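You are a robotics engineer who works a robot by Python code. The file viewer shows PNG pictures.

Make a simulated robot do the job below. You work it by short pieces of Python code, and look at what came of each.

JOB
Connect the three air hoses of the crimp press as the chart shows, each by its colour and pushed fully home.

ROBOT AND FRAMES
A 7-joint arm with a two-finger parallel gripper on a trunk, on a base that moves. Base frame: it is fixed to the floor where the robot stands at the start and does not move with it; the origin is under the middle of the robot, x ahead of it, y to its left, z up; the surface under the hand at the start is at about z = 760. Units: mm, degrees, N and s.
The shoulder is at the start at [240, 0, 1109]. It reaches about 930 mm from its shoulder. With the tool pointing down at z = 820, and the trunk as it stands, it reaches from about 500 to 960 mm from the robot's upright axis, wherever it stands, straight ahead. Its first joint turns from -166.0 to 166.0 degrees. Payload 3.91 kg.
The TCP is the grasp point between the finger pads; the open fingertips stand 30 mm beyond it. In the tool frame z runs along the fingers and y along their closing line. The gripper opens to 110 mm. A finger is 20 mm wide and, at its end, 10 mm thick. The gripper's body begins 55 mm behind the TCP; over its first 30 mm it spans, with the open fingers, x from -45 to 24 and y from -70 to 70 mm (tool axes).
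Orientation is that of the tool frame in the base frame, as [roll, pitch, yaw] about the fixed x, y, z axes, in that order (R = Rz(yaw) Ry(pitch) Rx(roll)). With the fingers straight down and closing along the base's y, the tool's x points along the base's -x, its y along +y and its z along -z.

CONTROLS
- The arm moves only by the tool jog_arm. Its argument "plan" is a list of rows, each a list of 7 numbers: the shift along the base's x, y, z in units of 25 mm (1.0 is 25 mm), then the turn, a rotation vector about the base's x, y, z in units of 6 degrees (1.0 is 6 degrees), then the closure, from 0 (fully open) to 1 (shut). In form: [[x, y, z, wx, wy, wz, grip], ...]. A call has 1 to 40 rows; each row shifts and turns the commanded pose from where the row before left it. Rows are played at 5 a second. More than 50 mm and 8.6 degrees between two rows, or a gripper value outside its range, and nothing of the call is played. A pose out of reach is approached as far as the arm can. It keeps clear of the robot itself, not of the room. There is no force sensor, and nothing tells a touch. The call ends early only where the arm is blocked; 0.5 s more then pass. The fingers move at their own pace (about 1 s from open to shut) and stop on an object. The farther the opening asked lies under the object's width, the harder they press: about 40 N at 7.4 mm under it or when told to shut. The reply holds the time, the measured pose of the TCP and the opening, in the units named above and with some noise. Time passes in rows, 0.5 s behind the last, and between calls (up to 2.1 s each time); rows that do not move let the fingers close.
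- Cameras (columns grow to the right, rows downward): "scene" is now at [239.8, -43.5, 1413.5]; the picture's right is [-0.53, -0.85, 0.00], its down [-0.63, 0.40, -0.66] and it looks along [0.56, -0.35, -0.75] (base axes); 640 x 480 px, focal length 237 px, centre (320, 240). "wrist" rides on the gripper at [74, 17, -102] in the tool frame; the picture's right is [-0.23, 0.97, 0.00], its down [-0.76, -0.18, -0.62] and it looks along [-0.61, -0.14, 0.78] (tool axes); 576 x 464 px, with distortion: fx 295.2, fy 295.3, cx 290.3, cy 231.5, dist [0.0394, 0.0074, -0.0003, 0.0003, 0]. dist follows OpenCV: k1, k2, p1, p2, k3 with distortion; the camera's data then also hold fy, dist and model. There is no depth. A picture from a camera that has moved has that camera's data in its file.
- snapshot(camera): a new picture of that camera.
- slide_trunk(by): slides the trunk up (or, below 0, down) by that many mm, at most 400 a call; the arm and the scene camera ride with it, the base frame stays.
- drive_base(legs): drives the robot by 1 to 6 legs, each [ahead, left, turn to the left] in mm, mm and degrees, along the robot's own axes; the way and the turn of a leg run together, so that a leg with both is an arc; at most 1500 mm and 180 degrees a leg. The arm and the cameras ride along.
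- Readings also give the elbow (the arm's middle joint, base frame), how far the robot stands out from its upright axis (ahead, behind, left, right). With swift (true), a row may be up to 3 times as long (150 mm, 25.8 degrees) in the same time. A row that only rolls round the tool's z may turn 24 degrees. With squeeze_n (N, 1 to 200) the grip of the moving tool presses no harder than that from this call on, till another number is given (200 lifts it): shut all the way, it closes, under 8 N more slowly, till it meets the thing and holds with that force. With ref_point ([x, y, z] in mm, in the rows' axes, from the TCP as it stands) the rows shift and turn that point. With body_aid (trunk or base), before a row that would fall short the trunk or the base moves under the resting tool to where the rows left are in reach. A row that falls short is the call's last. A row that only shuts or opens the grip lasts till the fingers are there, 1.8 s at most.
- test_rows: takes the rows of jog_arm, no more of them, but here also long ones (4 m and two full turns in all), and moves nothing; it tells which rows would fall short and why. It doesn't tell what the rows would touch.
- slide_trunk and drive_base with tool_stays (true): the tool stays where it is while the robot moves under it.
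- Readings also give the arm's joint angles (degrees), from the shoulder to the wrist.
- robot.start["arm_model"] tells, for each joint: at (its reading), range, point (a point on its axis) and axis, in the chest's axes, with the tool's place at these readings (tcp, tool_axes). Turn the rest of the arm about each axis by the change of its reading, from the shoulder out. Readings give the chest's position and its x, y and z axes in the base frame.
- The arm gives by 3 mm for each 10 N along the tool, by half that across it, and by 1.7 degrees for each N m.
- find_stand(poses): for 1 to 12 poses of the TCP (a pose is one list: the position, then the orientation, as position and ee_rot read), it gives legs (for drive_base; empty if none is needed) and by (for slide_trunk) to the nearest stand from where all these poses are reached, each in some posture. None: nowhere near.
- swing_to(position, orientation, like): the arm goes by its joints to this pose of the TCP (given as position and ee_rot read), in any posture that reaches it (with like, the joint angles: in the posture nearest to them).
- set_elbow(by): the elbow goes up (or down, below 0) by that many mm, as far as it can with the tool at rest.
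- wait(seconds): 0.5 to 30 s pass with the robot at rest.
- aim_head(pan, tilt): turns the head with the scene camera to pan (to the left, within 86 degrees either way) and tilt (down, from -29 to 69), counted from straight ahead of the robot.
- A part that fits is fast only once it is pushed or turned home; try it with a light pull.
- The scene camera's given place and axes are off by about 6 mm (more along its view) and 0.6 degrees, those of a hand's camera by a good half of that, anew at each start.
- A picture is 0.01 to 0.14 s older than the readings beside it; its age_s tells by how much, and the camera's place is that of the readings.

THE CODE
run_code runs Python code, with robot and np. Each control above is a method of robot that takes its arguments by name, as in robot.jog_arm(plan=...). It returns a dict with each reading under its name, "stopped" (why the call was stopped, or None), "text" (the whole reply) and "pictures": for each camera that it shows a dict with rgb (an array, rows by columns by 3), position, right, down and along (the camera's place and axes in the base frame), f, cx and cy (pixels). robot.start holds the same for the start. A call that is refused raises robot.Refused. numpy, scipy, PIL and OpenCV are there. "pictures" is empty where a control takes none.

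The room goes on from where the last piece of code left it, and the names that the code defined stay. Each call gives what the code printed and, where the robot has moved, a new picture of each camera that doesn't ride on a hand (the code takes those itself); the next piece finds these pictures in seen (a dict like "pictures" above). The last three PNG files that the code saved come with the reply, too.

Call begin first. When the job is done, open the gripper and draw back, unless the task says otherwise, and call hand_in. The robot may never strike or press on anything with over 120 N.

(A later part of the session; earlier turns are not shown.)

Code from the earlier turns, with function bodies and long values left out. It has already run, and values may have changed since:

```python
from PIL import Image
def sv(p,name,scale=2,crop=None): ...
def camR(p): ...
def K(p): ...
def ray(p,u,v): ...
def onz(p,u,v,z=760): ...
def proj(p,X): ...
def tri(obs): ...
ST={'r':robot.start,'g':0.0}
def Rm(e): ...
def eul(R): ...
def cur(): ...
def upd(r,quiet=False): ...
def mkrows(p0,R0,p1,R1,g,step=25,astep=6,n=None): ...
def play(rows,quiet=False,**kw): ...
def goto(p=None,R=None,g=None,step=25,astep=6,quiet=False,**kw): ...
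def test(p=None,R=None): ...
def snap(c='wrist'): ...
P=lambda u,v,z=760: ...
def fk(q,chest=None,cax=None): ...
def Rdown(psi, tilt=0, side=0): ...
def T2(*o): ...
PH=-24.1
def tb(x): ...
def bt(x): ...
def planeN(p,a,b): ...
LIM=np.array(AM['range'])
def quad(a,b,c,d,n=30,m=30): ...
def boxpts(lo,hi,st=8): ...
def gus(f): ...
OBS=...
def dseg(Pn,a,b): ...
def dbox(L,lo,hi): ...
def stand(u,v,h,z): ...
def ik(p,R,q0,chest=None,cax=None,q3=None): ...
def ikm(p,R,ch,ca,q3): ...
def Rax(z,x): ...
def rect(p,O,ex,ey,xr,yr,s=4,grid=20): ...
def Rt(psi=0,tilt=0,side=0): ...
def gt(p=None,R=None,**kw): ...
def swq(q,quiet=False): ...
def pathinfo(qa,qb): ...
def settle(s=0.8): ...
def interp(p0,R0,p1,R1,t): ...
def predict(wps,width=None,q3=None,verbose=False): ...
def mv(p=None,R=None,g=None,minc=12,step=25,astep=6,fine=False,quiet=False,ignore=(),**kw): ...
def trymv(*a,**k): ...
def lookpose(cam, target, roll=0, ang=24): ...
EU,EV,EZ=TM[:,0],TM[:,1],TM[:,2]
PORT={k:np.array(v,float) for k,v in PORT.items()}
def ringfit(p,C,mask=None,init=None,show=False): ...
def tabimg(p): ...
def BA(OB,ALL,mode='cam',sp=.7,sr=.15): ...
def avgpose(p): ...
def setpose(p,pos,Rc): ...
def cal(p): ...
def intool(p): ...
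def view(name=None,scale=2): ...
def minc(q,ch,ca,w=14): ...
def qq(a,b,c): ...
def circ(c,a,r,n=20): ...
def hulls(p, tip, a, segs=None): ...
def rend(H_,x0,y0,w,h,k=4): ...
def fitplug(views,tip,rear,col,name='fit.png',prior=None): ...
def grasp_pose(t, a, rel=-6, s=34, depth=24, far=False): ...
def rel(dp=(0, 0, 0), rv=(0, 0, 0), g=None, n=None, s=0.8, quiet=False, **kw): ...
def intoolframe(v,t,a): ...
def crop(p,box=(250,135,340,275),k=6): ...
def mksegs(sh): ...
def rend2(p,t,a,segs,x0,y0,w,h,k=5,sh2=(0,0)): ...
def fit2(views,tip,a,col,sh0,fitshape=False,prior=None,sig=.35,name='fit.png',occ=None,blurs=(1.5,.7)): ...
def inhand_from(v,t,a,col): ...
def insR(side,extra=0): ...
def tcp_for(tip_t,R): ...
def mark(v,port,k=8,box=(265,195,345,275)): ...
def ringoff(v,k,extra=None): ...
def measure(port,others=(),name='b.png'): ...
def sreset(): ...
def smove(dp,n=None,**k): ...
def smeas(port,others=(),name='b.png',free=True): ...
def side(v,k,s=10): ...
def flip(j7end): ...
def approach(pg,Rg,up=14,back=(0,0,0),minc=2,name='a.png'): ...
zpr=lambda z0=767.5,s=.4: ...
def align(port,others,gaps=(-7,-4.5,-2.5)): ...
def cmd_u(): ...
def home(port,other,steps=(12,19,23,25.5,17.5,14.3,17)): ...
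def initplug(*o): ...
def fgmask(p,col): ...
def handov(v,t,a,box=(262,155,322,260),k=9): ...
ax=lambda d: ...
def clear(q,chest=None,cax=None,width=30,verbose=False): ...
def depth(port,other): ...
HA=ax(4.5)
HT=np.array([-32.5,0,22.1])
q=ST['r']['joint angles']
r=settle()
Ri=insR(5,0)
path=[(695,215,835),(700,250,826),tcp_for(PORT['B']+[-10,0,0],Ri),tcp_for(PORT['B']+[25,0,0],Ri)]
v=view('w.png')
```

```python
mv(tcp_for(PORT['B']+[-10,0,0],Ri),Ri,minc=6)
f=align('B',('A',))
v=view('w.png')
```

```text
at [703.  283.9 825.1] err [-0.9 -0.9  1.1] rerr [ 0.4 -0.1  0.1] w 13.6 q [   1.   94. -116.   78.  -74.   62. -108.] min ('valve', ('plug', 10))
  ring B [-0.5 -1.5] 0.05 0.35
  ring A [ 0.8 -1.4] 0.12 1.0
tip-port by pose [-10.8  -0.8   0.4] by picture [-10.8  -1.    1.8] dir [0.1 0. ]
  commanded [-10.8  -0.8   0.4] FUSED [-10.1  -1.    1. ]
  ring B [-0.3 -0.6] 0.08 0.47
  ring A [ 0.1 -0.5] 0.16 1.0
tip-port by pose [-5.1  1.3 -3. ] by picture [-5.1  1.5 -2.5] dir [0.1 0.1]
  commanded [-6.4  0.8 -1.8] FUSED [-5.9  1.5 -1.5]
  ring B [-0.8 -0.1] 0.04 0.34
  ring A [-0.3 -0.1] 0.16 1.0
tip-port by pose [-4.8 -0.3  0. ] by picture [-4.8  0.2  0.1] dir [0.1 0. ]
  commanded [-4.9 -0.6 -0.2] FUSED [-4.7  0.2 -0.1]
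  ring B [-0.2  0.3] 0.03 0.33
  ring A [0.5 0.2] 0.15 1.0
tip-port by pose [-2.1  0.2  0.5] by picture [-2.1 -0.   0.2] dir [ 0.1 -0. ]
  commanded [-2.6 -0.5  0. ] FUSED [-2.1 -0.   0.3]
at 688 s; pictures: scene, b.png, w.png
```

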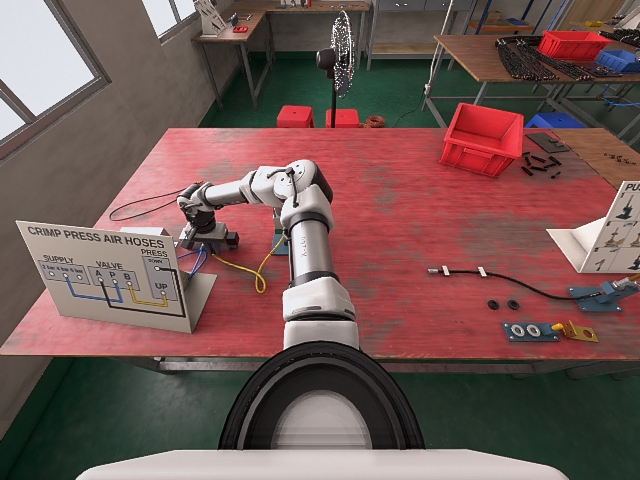

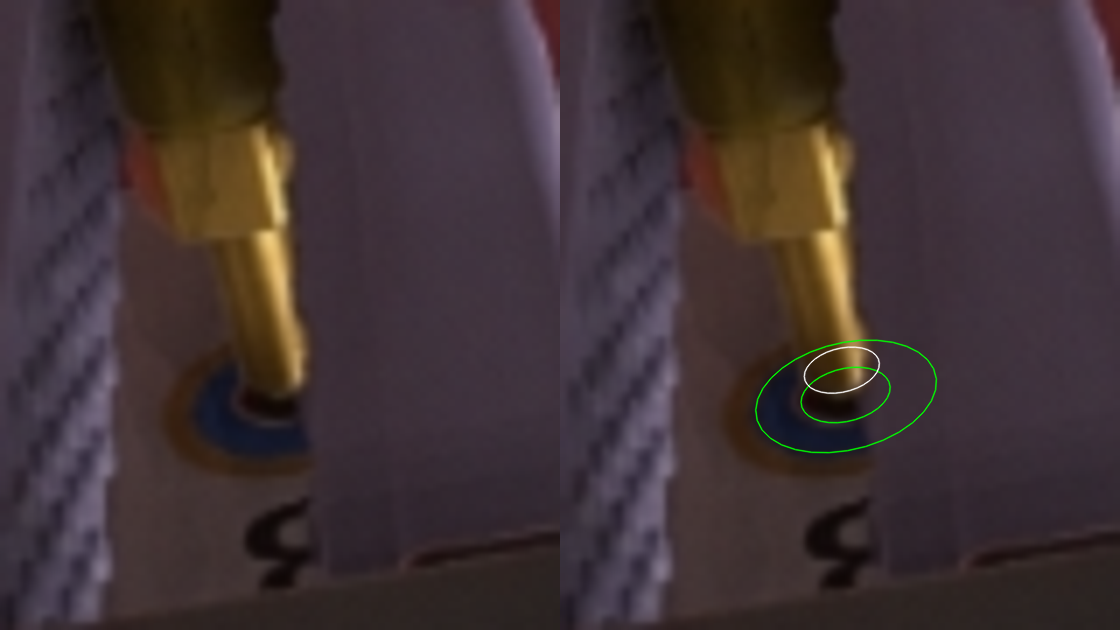

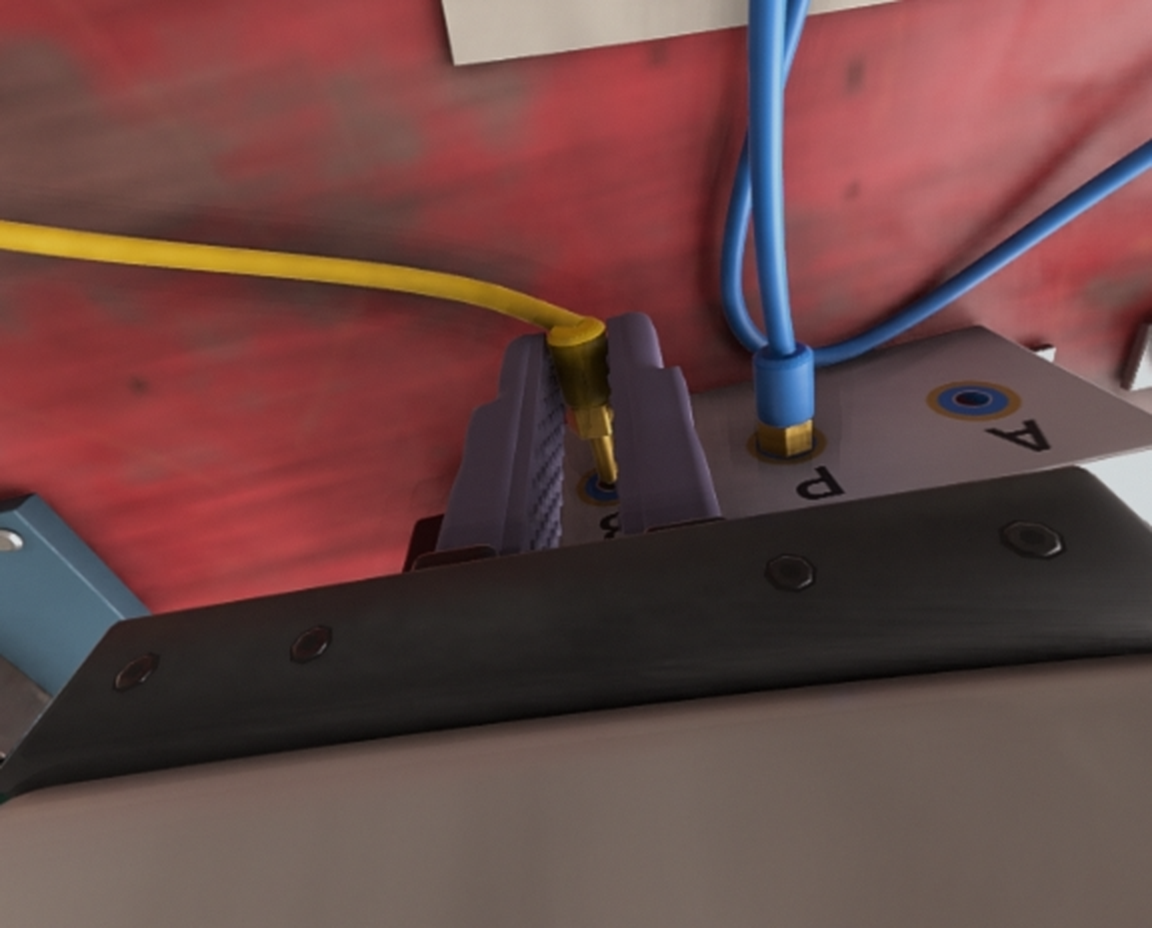

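```python
smove([0,-.3,-.3],n=2)
smove([7,0,0],s=1.5)
f=smeas('B',('A',),'b.png',free=False)
```

```text
at [711.7 283.5 824.4] w 13.6 stop None q [   0.   93. -116.   76.  -74.   62. -109.] min ('valve', ('plug', 3))
at [713.  285.2 823.5] w 13.6 stop None q [  -0.   93. -115.   75.  -74.   63. -109.] min ('valve', ('plug', -1))
  ring B [-0.6 -1.7] 0.04 0.31
  ring A [ 0.7 -1.8] 0.15 1.0
tip-port by pose [ 0.   0.2 -0.8] by picture [ 0.  -0.   0.9] dir [-0.4  0.1]
  commanded [ 4.4 -0.8 -0.3] FUSED [ 2.1 -0.1 -2. ]
at 692 s; pictures: scene, b.png
```

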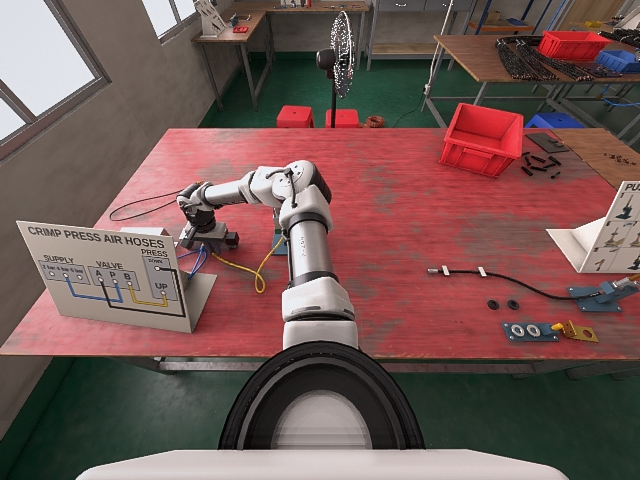

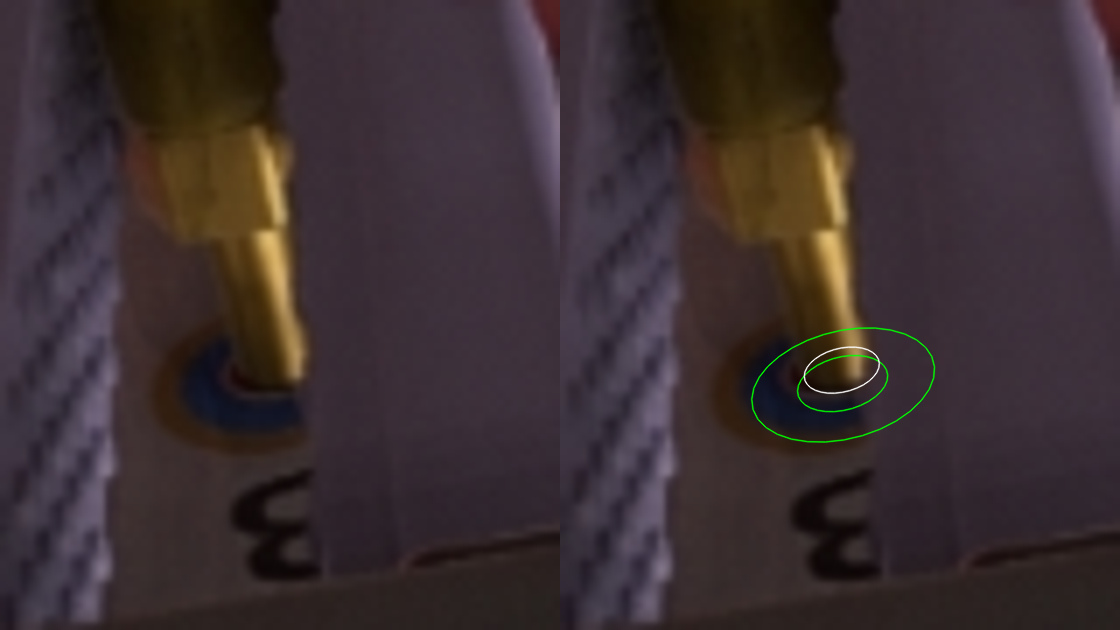

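```python
smove([-6,0,0],s=1.5)
f=smeas('B',('A',),'b.png',free=True)
v=view()
Image.fromarray(rect(v,bt(PORT['B']),-EV,-EZ,(-16,16),(-16,16),25,0)).save('a.png')
```

```text
at [711.6 285.  822.4] w 13.6 stop None q [  -0.   93. -116.   76.  -74.   62. -108.] min ('valve', ('plug', 1))
  ring B [ 0.  -0.3] 0.03 0.36
  ring A [ 0.8 -0.4] 0.16 1.0
tip-port by pose [-1.6  0.6 -0.9] by picture [-1.6  0.  -0.6] dir [-0.4  0.4]
  commanded [-1.6 -0.6 -0.4] FUSED [-1.6  0.1 -0.5]
at 694 s; pictures: scene, b.png, a.png
```

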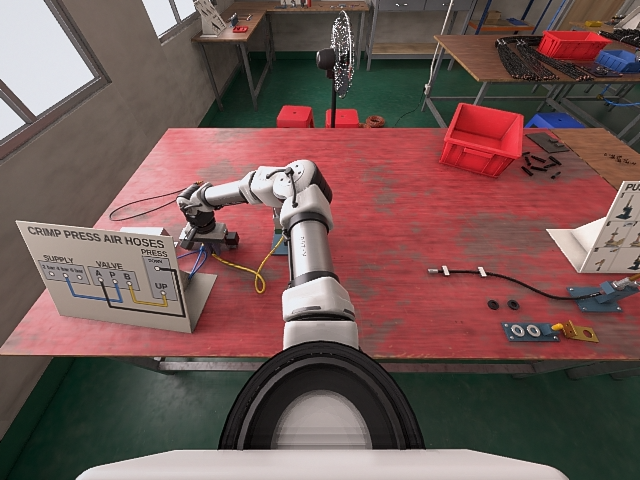

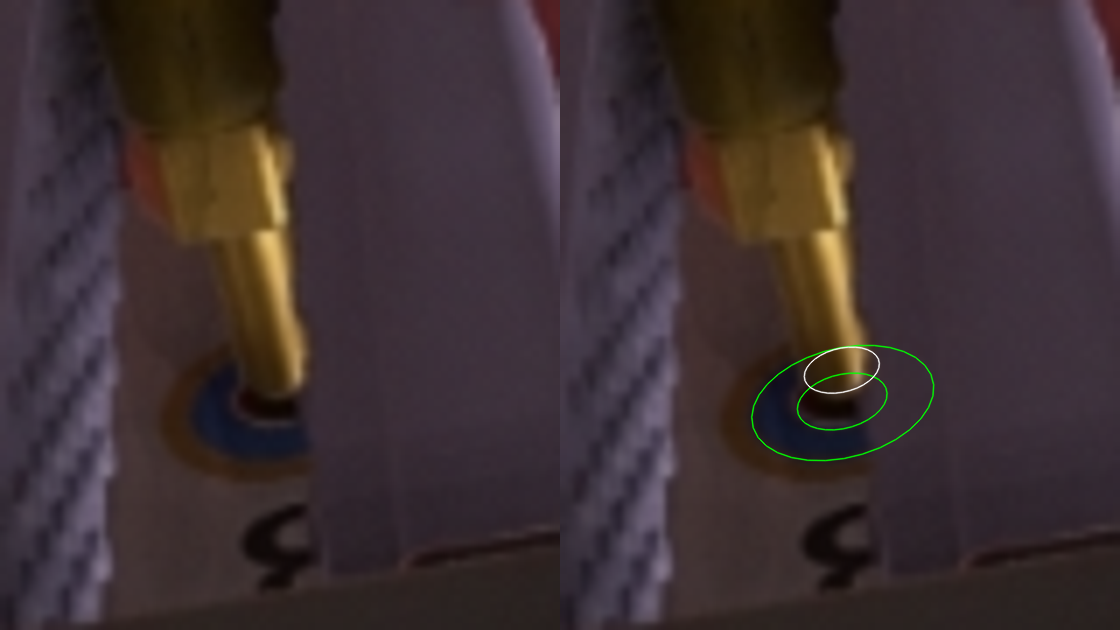

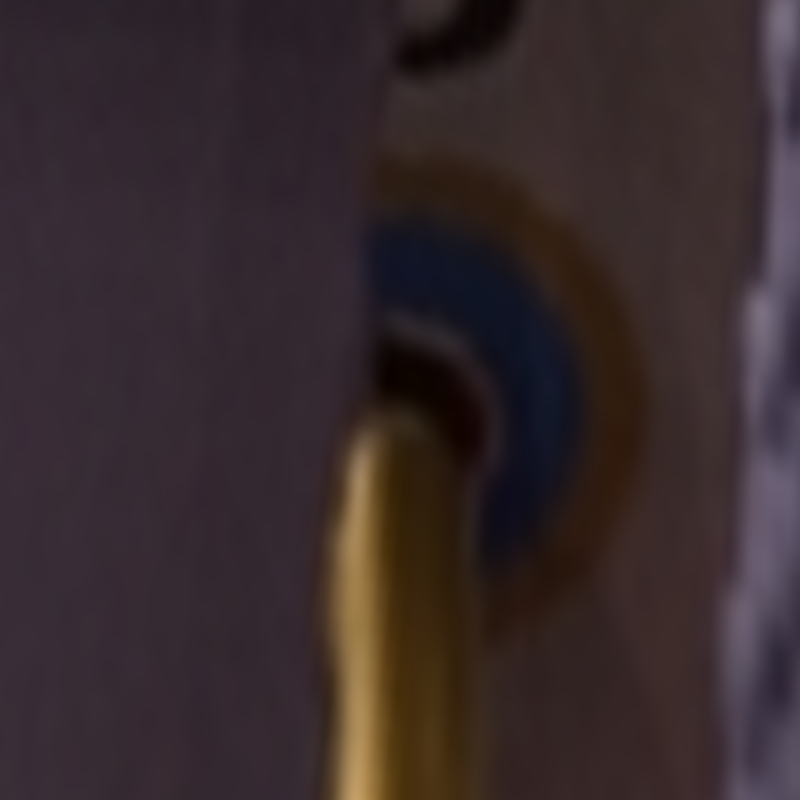

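```python
def rr(v,k,o=(0,0,0),L=10,s=20): return rect(v,bt(PORT[k]+np.array(o)),-EV,-EZ,(-L,L),(-L,L),s,0)
def gain(im,g=2.): return np.clip(im.astype(float)*g,0,255).astype(np.uint8)
ims=[]
for d in ([0,-.5,0],[2,0,0],[1.5,0,0]):
    smove(d,n=2,s=1.2,quiet=True);v,e,e2=measure('B',('A',),None);print('I',e2[2]+1.17*e2[0],'cmd',cmd_u());ims.append(gain(crop(v,(285,225,320,262),11),1.6))
Image.fromarray(np.hstack(ims)).save('a.png')
```

```text
ring B [ 0.  -0.3] 0.03 0.36
  ring A [ 0.8 -0.4] 0.16 1.0
tip-port by pose [-1.6  0.6 -0.9] by picture [-1.6  0.1 -0.6] dir [-0.4  0.4]
I -2.4198772712717322 cmd -1.5527629165840047
  ring B [0.1 0.8] 0.03 0.33
  ring A [0.  0.7] 0.13 1.0
tip-port by pose [-0.2  0.3 -1.2] by picture [-0.2  0.3 -1.9] dir [-0.4  0.4]
I -2.167934775148061 cmd 0.44723708341599533
  ring B [ 0.1 -0.5] 0.03 0.29
  ring A [ 1.2 -0.7] 0.15 1.0
tip-port by pose [-0.2 -0.1 -0.4] by picture [-0.2 -0.9  0.2] dir [-0.3  0.3]
I -0.045041801009463756 cmd 1.9472370834159953
at 700 s; pictures: scene, a.png
```

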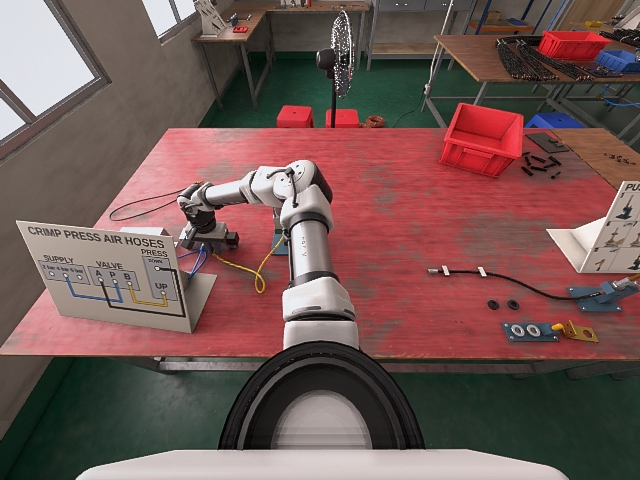

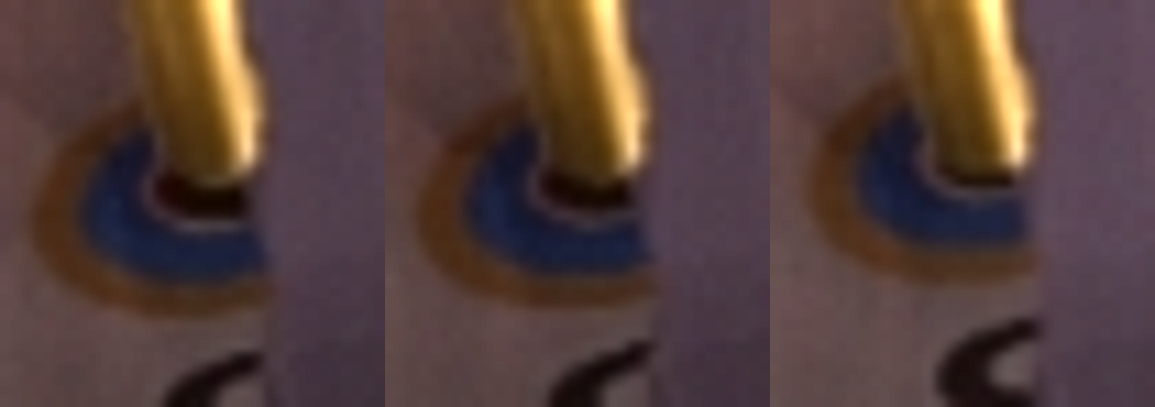

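```python
ims=[]
for d in ([1.5,0,0],[1.5,0,0]):
    smove(d,n=2,s=1.2,quiet=True);v,e,e2=measure('B',('A',),None);print('I',e2[2]+1.17*e2[0],'cmd',cmd_u());ims.append(gain(crop(v,(285,215,320,262),11),1.6))
Image.fromarray(np.hstack(ims)).save('a.png')
```

```text
ring B [ 0.1 -0.6] 0.03 0.3
  ring A [ 1.2 -0.7] 0.13 1.0
tip-port by pose [ 0.2  0.2 -0.2] by picture [ 0.2 -0.6  0.5] dir [-0.1 -0. ]
I 0.6809546082699695 cmd 3.4472370834159953
  ring B [-1.6 -1. ] 0.04 0.21
  ring A [-0.7 -1.3] 0.12 1.0
tip-port by pose [ 0.7 -1.4 -0.7] by picture [ 0.7 -0.5  0.5] dir [-0.  -0.1]
I 1.2545544786748315 cmd 4.947237083415995
at 703 s; pictures: scene, a.png
```

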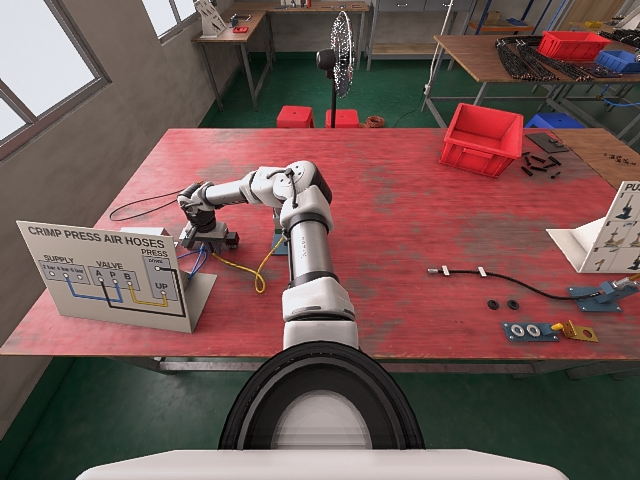

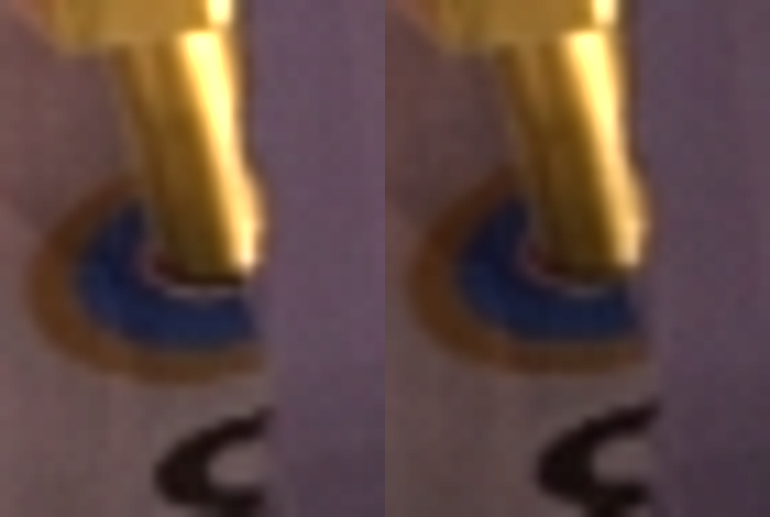

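```python
ims=[]
for d in ([-2.2,0,0.5],[0,0,.7],[1.,0,0.]):
    smove(d,n=2,s=1.2,quiet=True);v,e,e2=measure('B',('A',),None);print('I',e2[2]+1.17*e2[0],'cmd',cmd_u());ims.append(gain(crop(v,(285,215,320,262),11),1.6))
Image.fromarray(np.hstack(ims)).save('a.png')
print(clear(ST['r']['joint angles']))
```

```text
ring B [-0.9 -1. ] 0.03 0.24
  ring A [-0.4 -1.1] 0.12 1.0
tip-port by pose [ 0.9 -0.9 -1. ] by picture [ 0.9 -0.3  0. ] dir [-0.1  0.3]
I 1.0872241772773656 cmd 2.7472370834159943
  ring B [-0.4 -0.9] 0.03 0.24
  ring A [ 0.9 -0.8] 0.12 1.0
tip-port by pose [ 1.9 -0.2  0.5] by picture [ 1.9 -0.7  1.3] dir [-0.2  0.2]
I 3.5922536372217984 cmd 2.7472370834159943
  ring B [ 0.2 -0.6] 0.03 0.27
  ring A [ 1.4 -0.8] 0.12 1.0
tip-port by pose [2.  0.2 0.4] by picture [ 2.  -0.7  1.1] dir [-0.   0.2]
I 3.3926085312571046 cmd 3.7472370834159943
{'chart': ('cam', 37), 'press': ('fore', 46), 'valve': ('plug', -2), 'supply': ('body', 140), 'table': ('body', 100)}
at 708 s; pictures: scene, a.png
```

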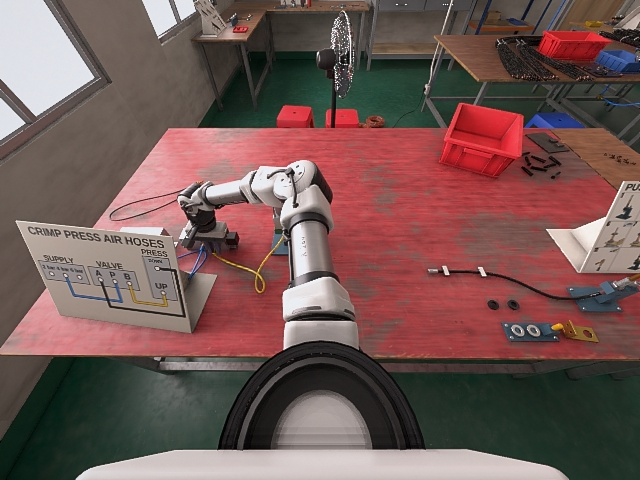

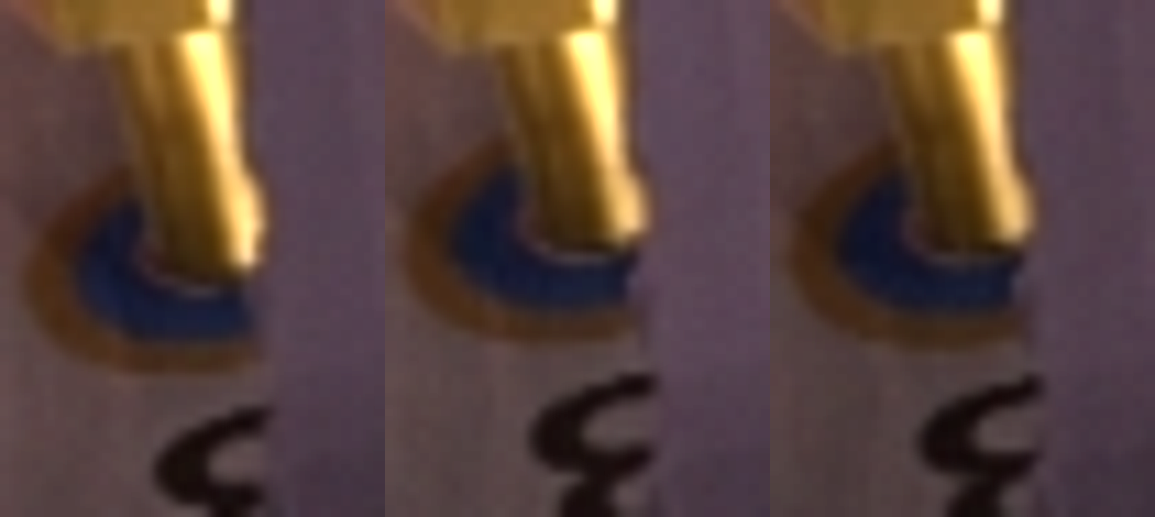

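```python
smove([5,0,0],s=1.2);v,e,e2=measure('B',('A',),'b.png');print('I',e2[2]+1.17*e2[0],'cmd',cmd_u())
```

```text
at [718.6 284.  824.6] w 13.6 stop None q [  -0.   92. -115.   74.  -74.   63. -111.] min ('valve', ('plug', -1))
  ring B [-0.3 -0.5] 0.03 0.23
  ring A [ 1.  -0.8] 0.09 1.0
tip-port by pose [5.1 0.  0.5] by picture [ 5.1 -0.6  1.2] dir [ 0.1 -0.1]
I 7.185460829479636 cmd 8.747237083415994
at 710 s; pictures: scene, b.png
```

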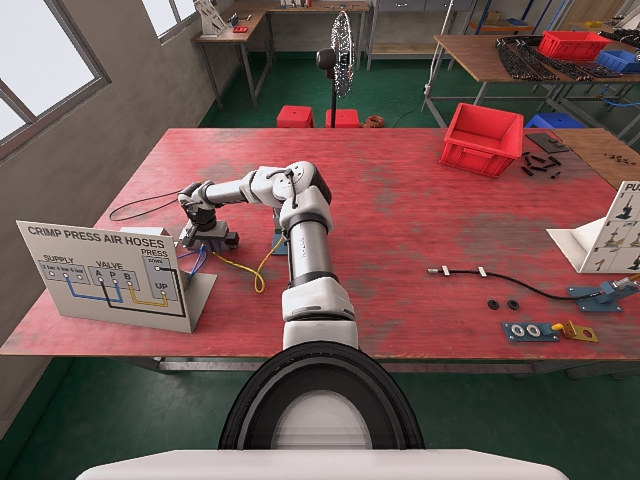

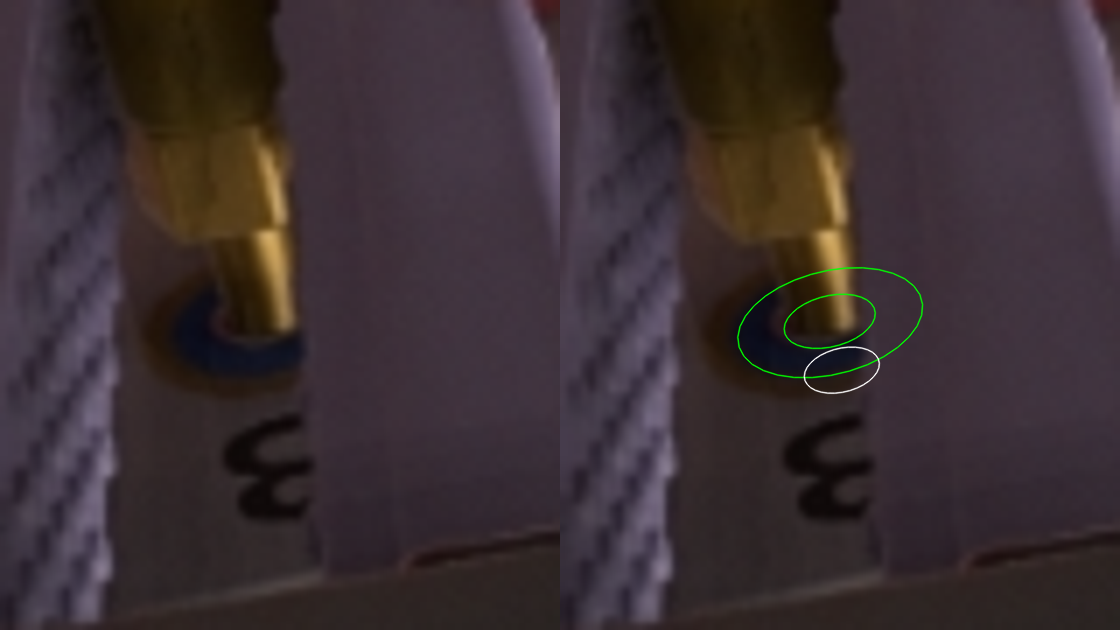

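```python
home('B','A',steps=(13,20,24,26.5,19,15,18))
```

```text
cmd 13.0 pose [ 9.9 -0.   0.5]  depth by picture 10.26
cmd 20.0 pose [12.3 -0.1  0.1]  depth by picture 12.90
cmd 24.0 pose [16.3  0.4 -0.1]  depth by picture 17.03
cmd 26.5 pose [17.6  0.5  0.3]  depth by picture 17.22
cmd 19.0 pose [17.7  0.3  0.4]  depth by picture 17.24
cmd 15.0 pose [17.1 -0.1  0.1]  depth by picture 17.36
cmd 18.0 pose [17.   0.2  0.2]  depth by picture 17.14
at 725 s; pictures: scene, a.png
```

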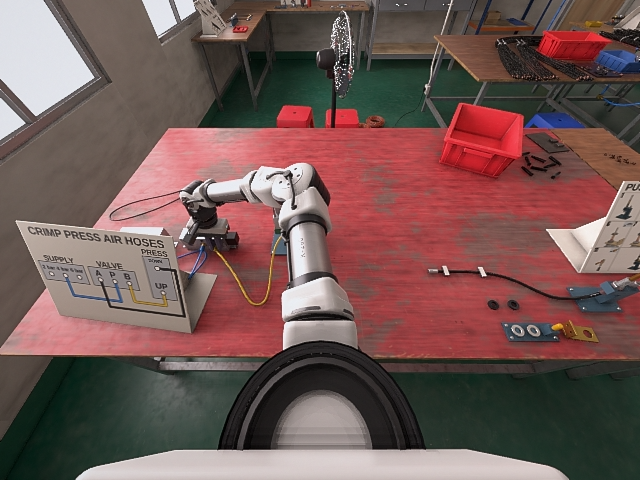

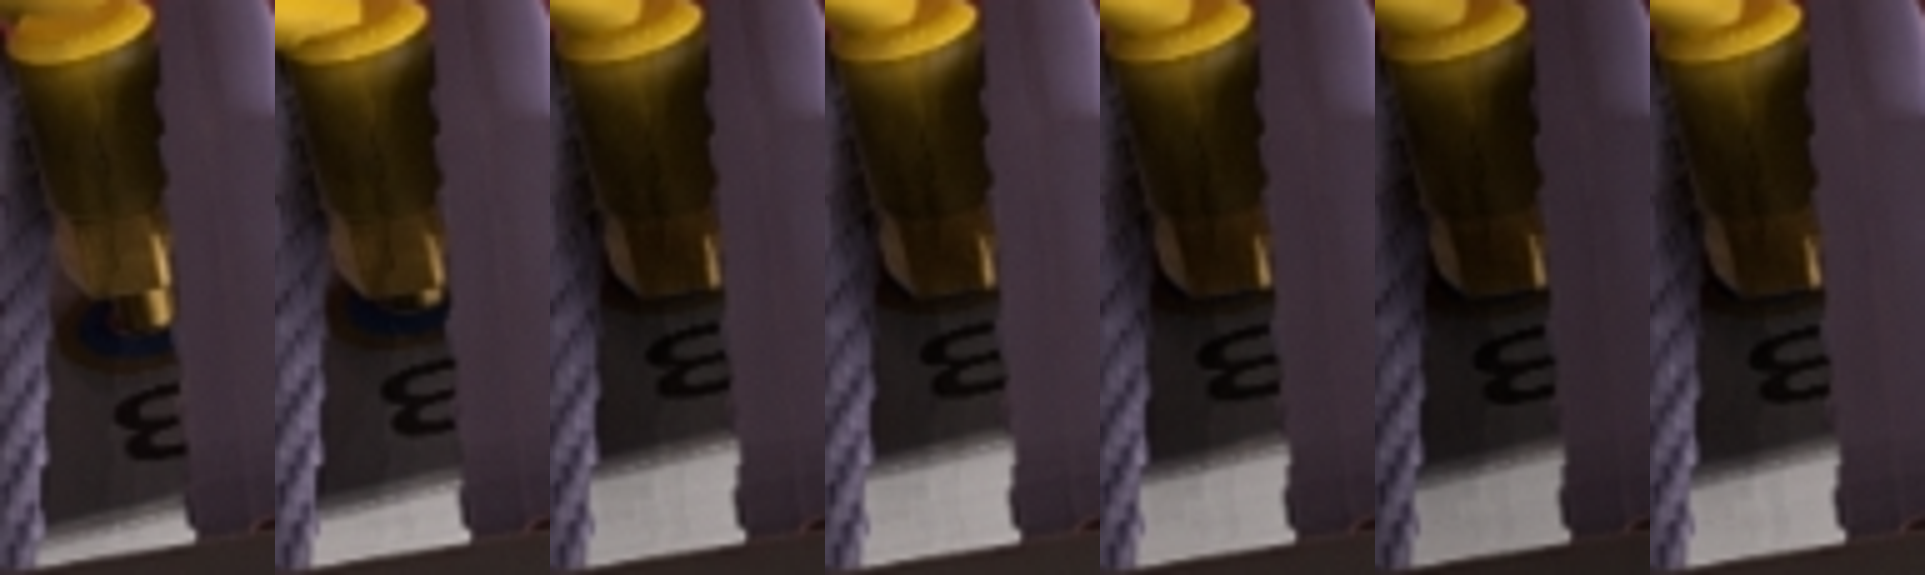

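```python
rel(g=.77,n=2);HELD=False
rel([-4,0,0])
a,R=cur()
mv(tb(a-R[:,2]*45),minc=1)
mv([735,275,905],Rt(0,-5,5),minc=5)
print(predict([(bt([795,295,910]),Rt(0,-5,0))]))
v=view('w.png')
```

```text
at [730.8 283.2 823.6] w 25.4 stop None q [  -1.   92. -116.   72.  -73.   63. -112.] min ('valve', ('plug', -3))
at [727.5 283.1 823. ] w 25.4 stop None q [  -1.   92. -116.   73.  -73.   63. -112.] min ('valve', ('fing', 2))
at [729.7 276.7 867.2] err [-1.1 -2.2 -0.5] rerr [0. 0. 0.] w 25.4 q [   1.   96. -113.   76.  -71.   66. -111.] min ('valve', ('fing', 8))
at [736.2 276.2 906.6] err [1.2 1.2 1.6] rerr [-0.1 -0.3 -0.1] w 25.4 q [   2.   99. -111.   75.  -69.   70. -112.] min ('chart', ('cam', 35))
({'chart': ('cam', 62), 'press': ('fore', 90), 'valve': ('fing', 45), 'supply': ('fing', 170), 'table': ('body', 189)}, np.float64(9.90324108330104e-13), array([  -9.6,   94.6, -111. ,   49.7,  -68.3,   80. , -123.7]))
at 731 s; pictures: scene, w.png
```

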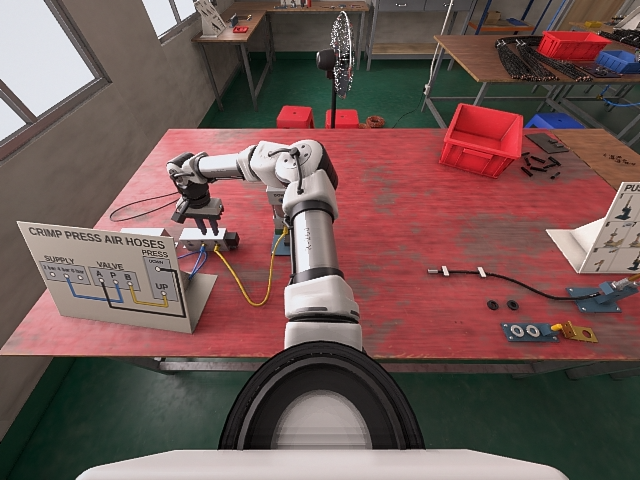

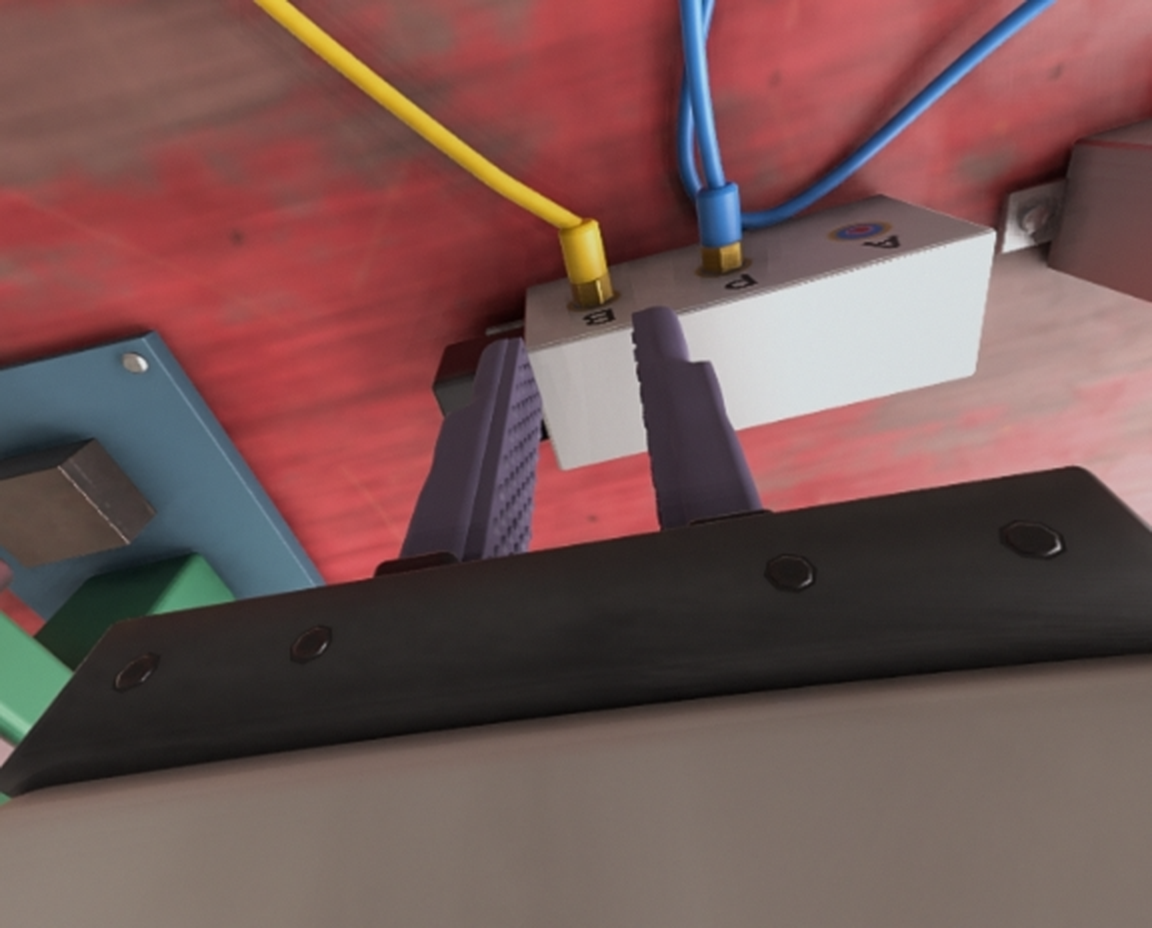

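```python
mv([795,295,910],Rt(0,-5,0))
v=view('w.png')
Image.fromarray(np.vstack([side(v,'B',12),side(v,'P',12)])).save('a.png')
```

```text
at [795.8 296.  908.4] err [ 0.8  1.  -1.6] rerr [-0.1  0.3 -0.2] w 25.4 q [ -10.   95. -112.   49.  -68.   80. -124.] min ('valve', ('fing', 47))
at 733 s; pictures: scene, w.png, a.png
```

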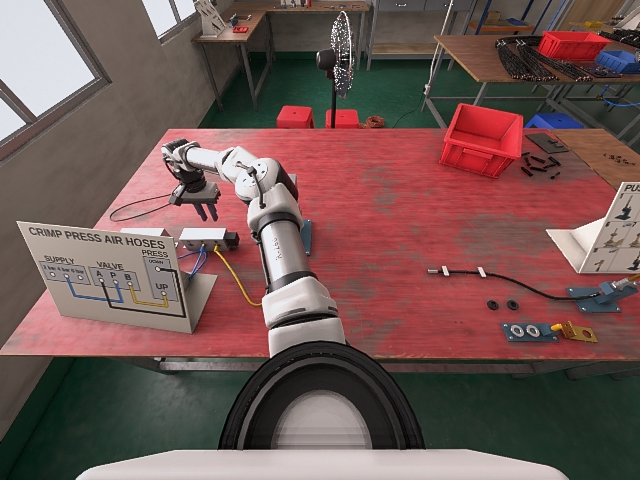

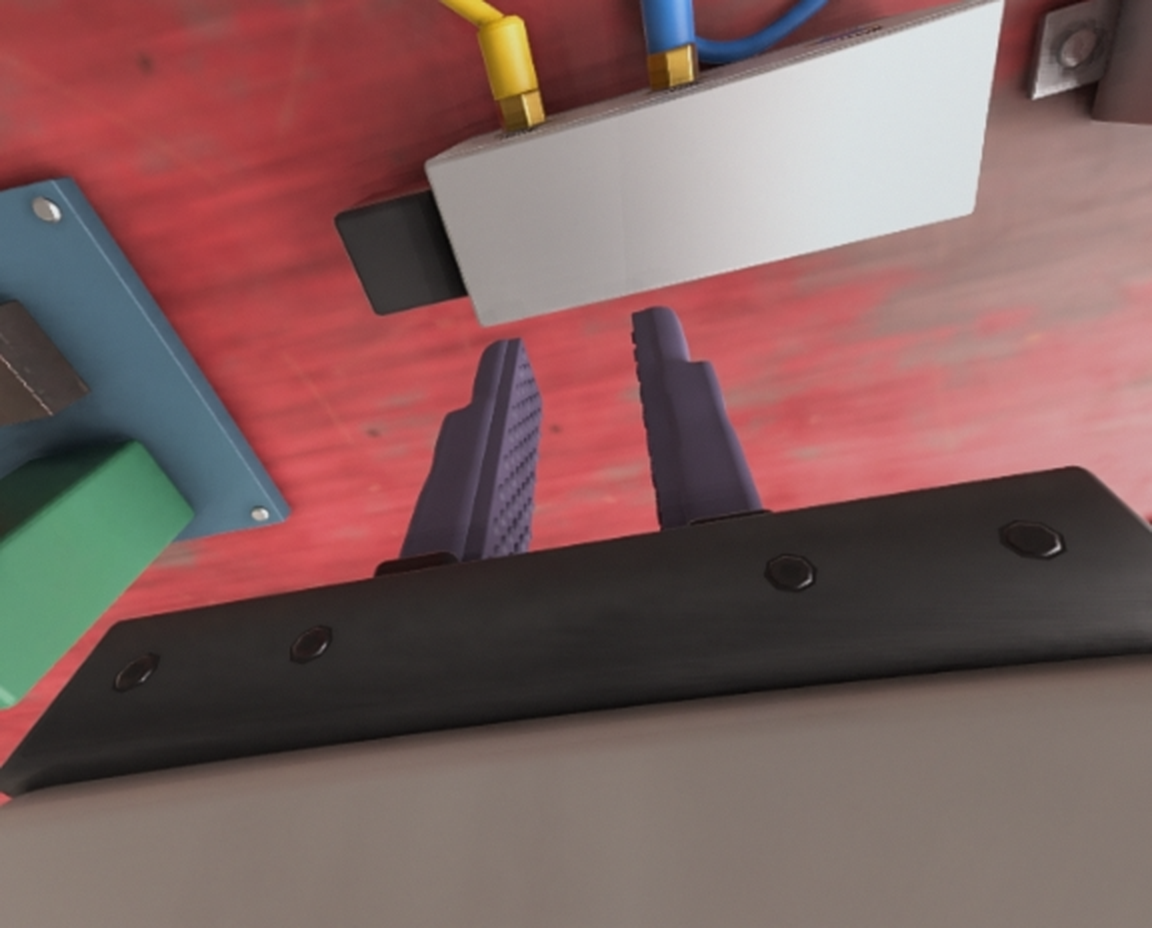

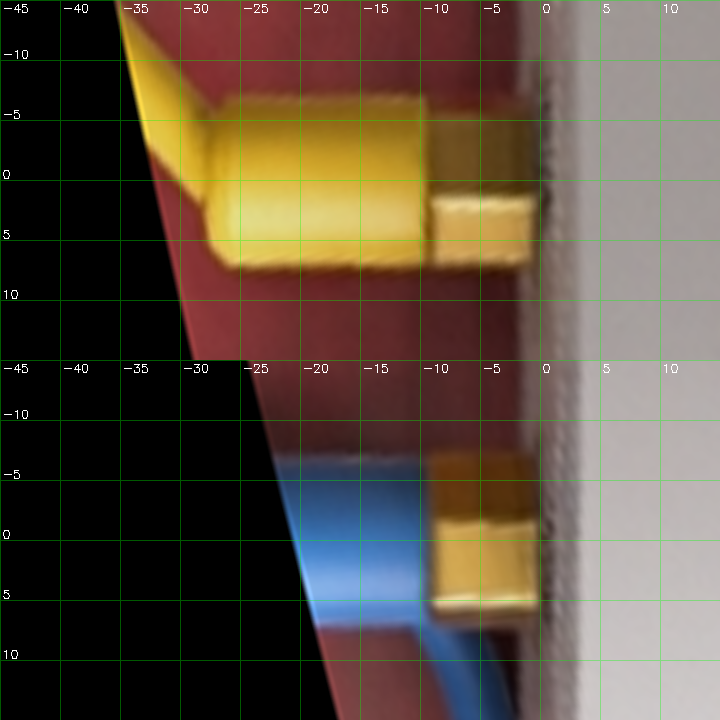

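```python
print(tb(fk(ST['r']['joint angles'])[2][1]), tb(fk(ST['r']['joint angles'])[2][5]))
q0=np.array(ST['r']['joint angles'])
for (u,v_) in [(70,250),(70,350),(70,450),(70,550)]:
  for z in (1166,1110):
    ch,ca=stand(u,v_,PH,z)
    for nm,pp,R in [('loop',(890,765,792),Rt(120,0,0)),('loop2',(890,765,792),Rt(-60,0,0)),('near',(944,616,792),Rt(-60,0,0)),('hi',(850,600,1300),Rt(-60,0,0))]:
        q,e=ikm(bt(np.array(pp,float)),R,ch,ca,-110)
        c=clear(q,ch,ca)
        print(u,v_,z,nm,round(e,1),q.round(),c['chart'],c['supply'])
```

```text
[ 244.4  -79.9 1166.4] [ 814.7  295.8 1112.9]
70 250 1166 loop 60.7 [ -36.   79. -110.   11.  107.  -69.  -73.] ('fore', 0) ('body', 45)
70 250 1166 loop2 60.7 [ -36.   79. -109.   11.  -74.   69.  -73.] ('fore', 0) ('body', 45)
70 250 1166 near 25.4 [ -24.   79. -110.   11.  -73.   72.  -85.] ('elbow', -13) ('body', 58)
70 250 1166 hi 5.2 [ -27.  120. -110.   11.  -64.  115.  -82.] ('upper', 225) ('fing', 437)
70 250 1110 loop 52.0 [ -36.   83. -110.   11.  108.  -74.  -73.] ('fore', -24) ('body', 50)
70 250 1110 loop2 52.0 [ -36.   83. -109.   11.  -73.   74.  -73.] ('fore', -24) ('body', 50)
70 250 1110 near 16.5 [ -25.   83. -111.   11.  -71.   78.  -85.] ('elbow', -43) ('body', 65)
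70 250 1110 hi 30.1 [ -26.  124. -110.   13.  -63.  115.  -81.] ('upper', 192) ('fing', 420)
70 350 1166 loop 9.9 [ -30.   79. -111.   11.  -72.   74.  101.] ('fore', -1) ('body', 85)
70 350 1166 loop2 9.9 [ -30.   79. -111.   11.  -72.   74.  -79.] ('fore', -1) ('body', 85)
70 350 1166 near 0.0 [  -7.   81. -110.   33.  -78.   72.  -81.] ('elbow', 13) ('body', 78)
70 350 1166 hi 0.0 [  3. 124. -93.  48. -62. 110. -71.] ('upper', 230) ('fing', 439)
70 350 1110 loop 0.9 [ -30.   83. -110.   11.  -72.   79.  101.] ('fore', -25) ('body', 92)
70 350 1110 loop2 0.9 [ -30.   83. -110.   11.  -72.   79.  -79.] ('fore', -25) ('body', 92)
70 350 1110 near 0.0 [  -3.   87. -110.   41.  -76.   75.  -77.] ('upper', 5) ('body', 78)
70 350 1110 hi 19.2 [ -0. 124. -86.  40. -69. 115. -73.] ('upper', 187) ('fing', 425)
70 450 1166 loop 0.0 [  -5.   83. -110.   49.  -82.   71.  114.] ('elbow', 21) ('body', 93)
70 450 1166 loop2 0.0 [  -5.   83. -110.   49.  -82.   71.  -66.] ('elbow', 21) ('body', 93)
70 450 1166 near 0.0 [  10.   84. -110.   51.  -82.   70.  -79.] ('elbow', 28) ('body', 78)
70 450 1166 hi 0.0 [ 20. 124. -86.  61. -61. 109. -74.] ('upper', 238) ('fing', 439)
70 450 1110 loop 0.0 [  -2.   89. -110.   55.  -79.   73.  116.] ('elbow', 9) ('body', 93)
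70 450 1110 loop2 0.0 [  -2.   89. -110.   55.  -79.   73.  -64.] ('elbow', 9) ('body', 93)
70 450 1110 near 0.0 [  12.   90. -110.   56.  -79.   73.  -77.] ('elbow', 16) ('body', 78)
70 450 1110 hi 15.9 [ 17. 124. -79.  53. -66. 115. -75.] ('upper', 194) ('fing', 428)
70 550 1166 loop 0.0 [  12.   85. -110.   65.  -87.   70.  114.] ('elbow', 29) ('body', 93)
70 550 1166 loop2 0.0 [  12.   85. -110.   65.  -87.   70.  -66.] ('elbow', 29) ('body', 93)
70 550 1166 near 0.0 [  23.   84. -110.   59.  -84.   70.  -84.] ('elbow', 24) ('body', 78)
70 550 1166 hi 0.0 [ 34. 124. -82.  66. -60. 109. -81.] ('upper', 251) ('fing', 439)
70 550 1110 loop 0.0 [  13.   91. -110.   70.  -82.   72.  115.] ('elbow', 18) ('body', 93)
70 550 1110 loop2 0.0 [  13.   91. -110.   70.  -82.   72.  -65.] ('elbow', 18) ('body', 93)
70 550 1110 near 0.0 [  24.   90. -110.   63.  -80.   72.  -82.] ('elbow', 9) ('body', 78)
70 550 1110 hi 14.5 [ 31. 124. -76.  59. -65. 115. -82.] ('upper', 206) ('fing', 429)
at 733 s; pictures: none, as the robot has not moved
```

```python
print(LIM)
for (u,v_) in [(70,450),(70,550),(70,650)]:
    ch,ca=stand(u,v_,PH,1166)
    for q3 in (-130,-150,-165):
      for nm,pp,R in [('loop2',(890,765,792),Rt(-60,0,0)),('hi',(800,600,1300),Rt(-60,0,0))]:
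        q,e=ikm(bt(np.array(pp,float)),R,ch,ca,q3)
        c=clear(q,ch,ca)
        print(u,v_,q3,nm,round(e,1),q.round(),c['chart'],c['supply'])
print({k:(tb(np.array(o).reshape(-1,3)).min(0),tb(np.array(o).reshape(-1,3)).max(0)) for k,o in {k:bt(o) for k,o in OBS.items()}.items()})
```

```text
[[-164.  164.]
 [ -66.  124.]
 [-147.  147.]
 [   2.  147.]
 [-164.  164.]
 [-115.  115.]
 [-172.  172.]]
70 450 -130 loop2 0.0 [  -9.   91. -130.   49.  -60.   62.  -70.] ('elbow', 62) ('body', 93)
70 450 -130 hi 0.0 [ 28. 124. -78.  74. -59. 109. -65.] ('upper', 243) ('fing', 438)
70 450 -150 loop2 0.0 [ -15.   96. -147.   49.  -41.   56.  -75.] ('elbow', 89) ('body', 93)
70 450 -150 hi 0.0 [ 28. 124. -78.  74. -59. 109. -65.] ('upper', 243) ('fing', 438)
70 450 -165 loop2 0.0 [ -15.   96. -147.   49.  -41.   56.  -75.] ('elbow', 89) ('body', 93)
70 450 -165 hi 0.0 [ 28. 124. -78.  74. -59. 109. -65.] ('upper', 243) ('fing', 438)
70 550 -130 loop2 0.0 [   5.   96. -130.   65.  -65.   57.  -69.] ('elbow', 90) ('body', 93)
70 550 -130 hi 0.0 [ 42. 124. -75.  79. -58. 108. -74.] ('upper', 258) ('fing', 438)
70 550 -150 loop2 0.0 [  -2.  102. -147.   65.  -45.   49.  -77.] ('fore', 123) ('body', 93)
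70 550 -150 hi 0.0 [ 42. 124. -75.  79. -58. 108. -74.] ('upper', 258) ('fing', 438)
70 550 -165 loop2 0.0 [  -2.  102. -147.   65.  -45.   49.  -77.] ('fore', 123) ('body', 93)
70 550 -165 hi 0.0 [ 42. 124. -75.  79. -58. 108. -74.] ('upper', 258) ('fing', 438)
70 650 -130 loop2 0.0 [  17.   98. -130.   74.  -68.   55.  -73.] ('elbow', 100) ('body', 93)
70 650 -130 hi 0.0 [ 54. 124. -75.  79. -58. 108. -85.] ('upper', 277) ('fing', 438)
70 650 -150 loop2 0.0 [   9.  105. -147.   74.  -48.   45.  -81.] ('fore', 130) ('body', 93)
70 650 -150 hi 0.0 [ 54. 124. -75.  79. -58. 108. -85.] ('upper', 277) ('fing', 438)
70 650 -165 loop2 0.0 [   9.  105. -147.   74.  -48.   45.  -81.] ('fore', 130) ('body', 93)
70 650 -165 hi 0.0 [ 54. 124. -75.  79. -58. 108. -85.] ('upper', 277) ('fing', 438)
{'chart': (array([454.5, 273. , 760. ]), array([ 692.,  709., 1025.])), 'press': (array([723.3, -35.5, 760. ]), array([ 893.3,  106.5, 1042. ])), 'valve': (array([744.3, 222. , 760. ]), array([793., 409., 832.])), 'supply': (array([744.3, 481. , 760. ]), array([793., 629., 832.]))}
at 733 s; pictures: none, as the robot has not moved
```

```python
mv([800,280,1120],Rt(0,0,0),g=.6)
mv([760,50,1200],Rt(-20,0,0))
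print(clear(ST['r']['joint angles'],width=50),tb(ST['r']['elbow']),ST['r']['stands out'])
r=robot.aim_head(pan=60,tilt=60);upd(r,True);p=snap('scene');sv(p,'s.png',2)
```

```text
at [ 798.6  279.5 1120.6] err [-1.4 -0.5  0.6] rerr [-0.   0.1  0.2] w 43.7 q [  -7.  113. -106.   51.  -62.   93. -124.] min ('press', ('fing', 181))
at [ 760.4   52.6 1199.6] err [ 0.4  2.6 -0.4] rerr [ 0.1 -0.   0. ] w 43.7 q [  32.  116.  -81.   83.  -65.  101. -104.] min ('press', ('fing', 128))
{'chart': ('fing', 285), 'press': ('fing', 128), 'valve': ('fing', 376), 'supply': ('fing', 517), 'table': ('elbow', 441)} [ 537.1 -219.9 1322.9] [809.0, 340.0, 340.0, 340.0]
at 741 s; pictures: scene, s.png
```

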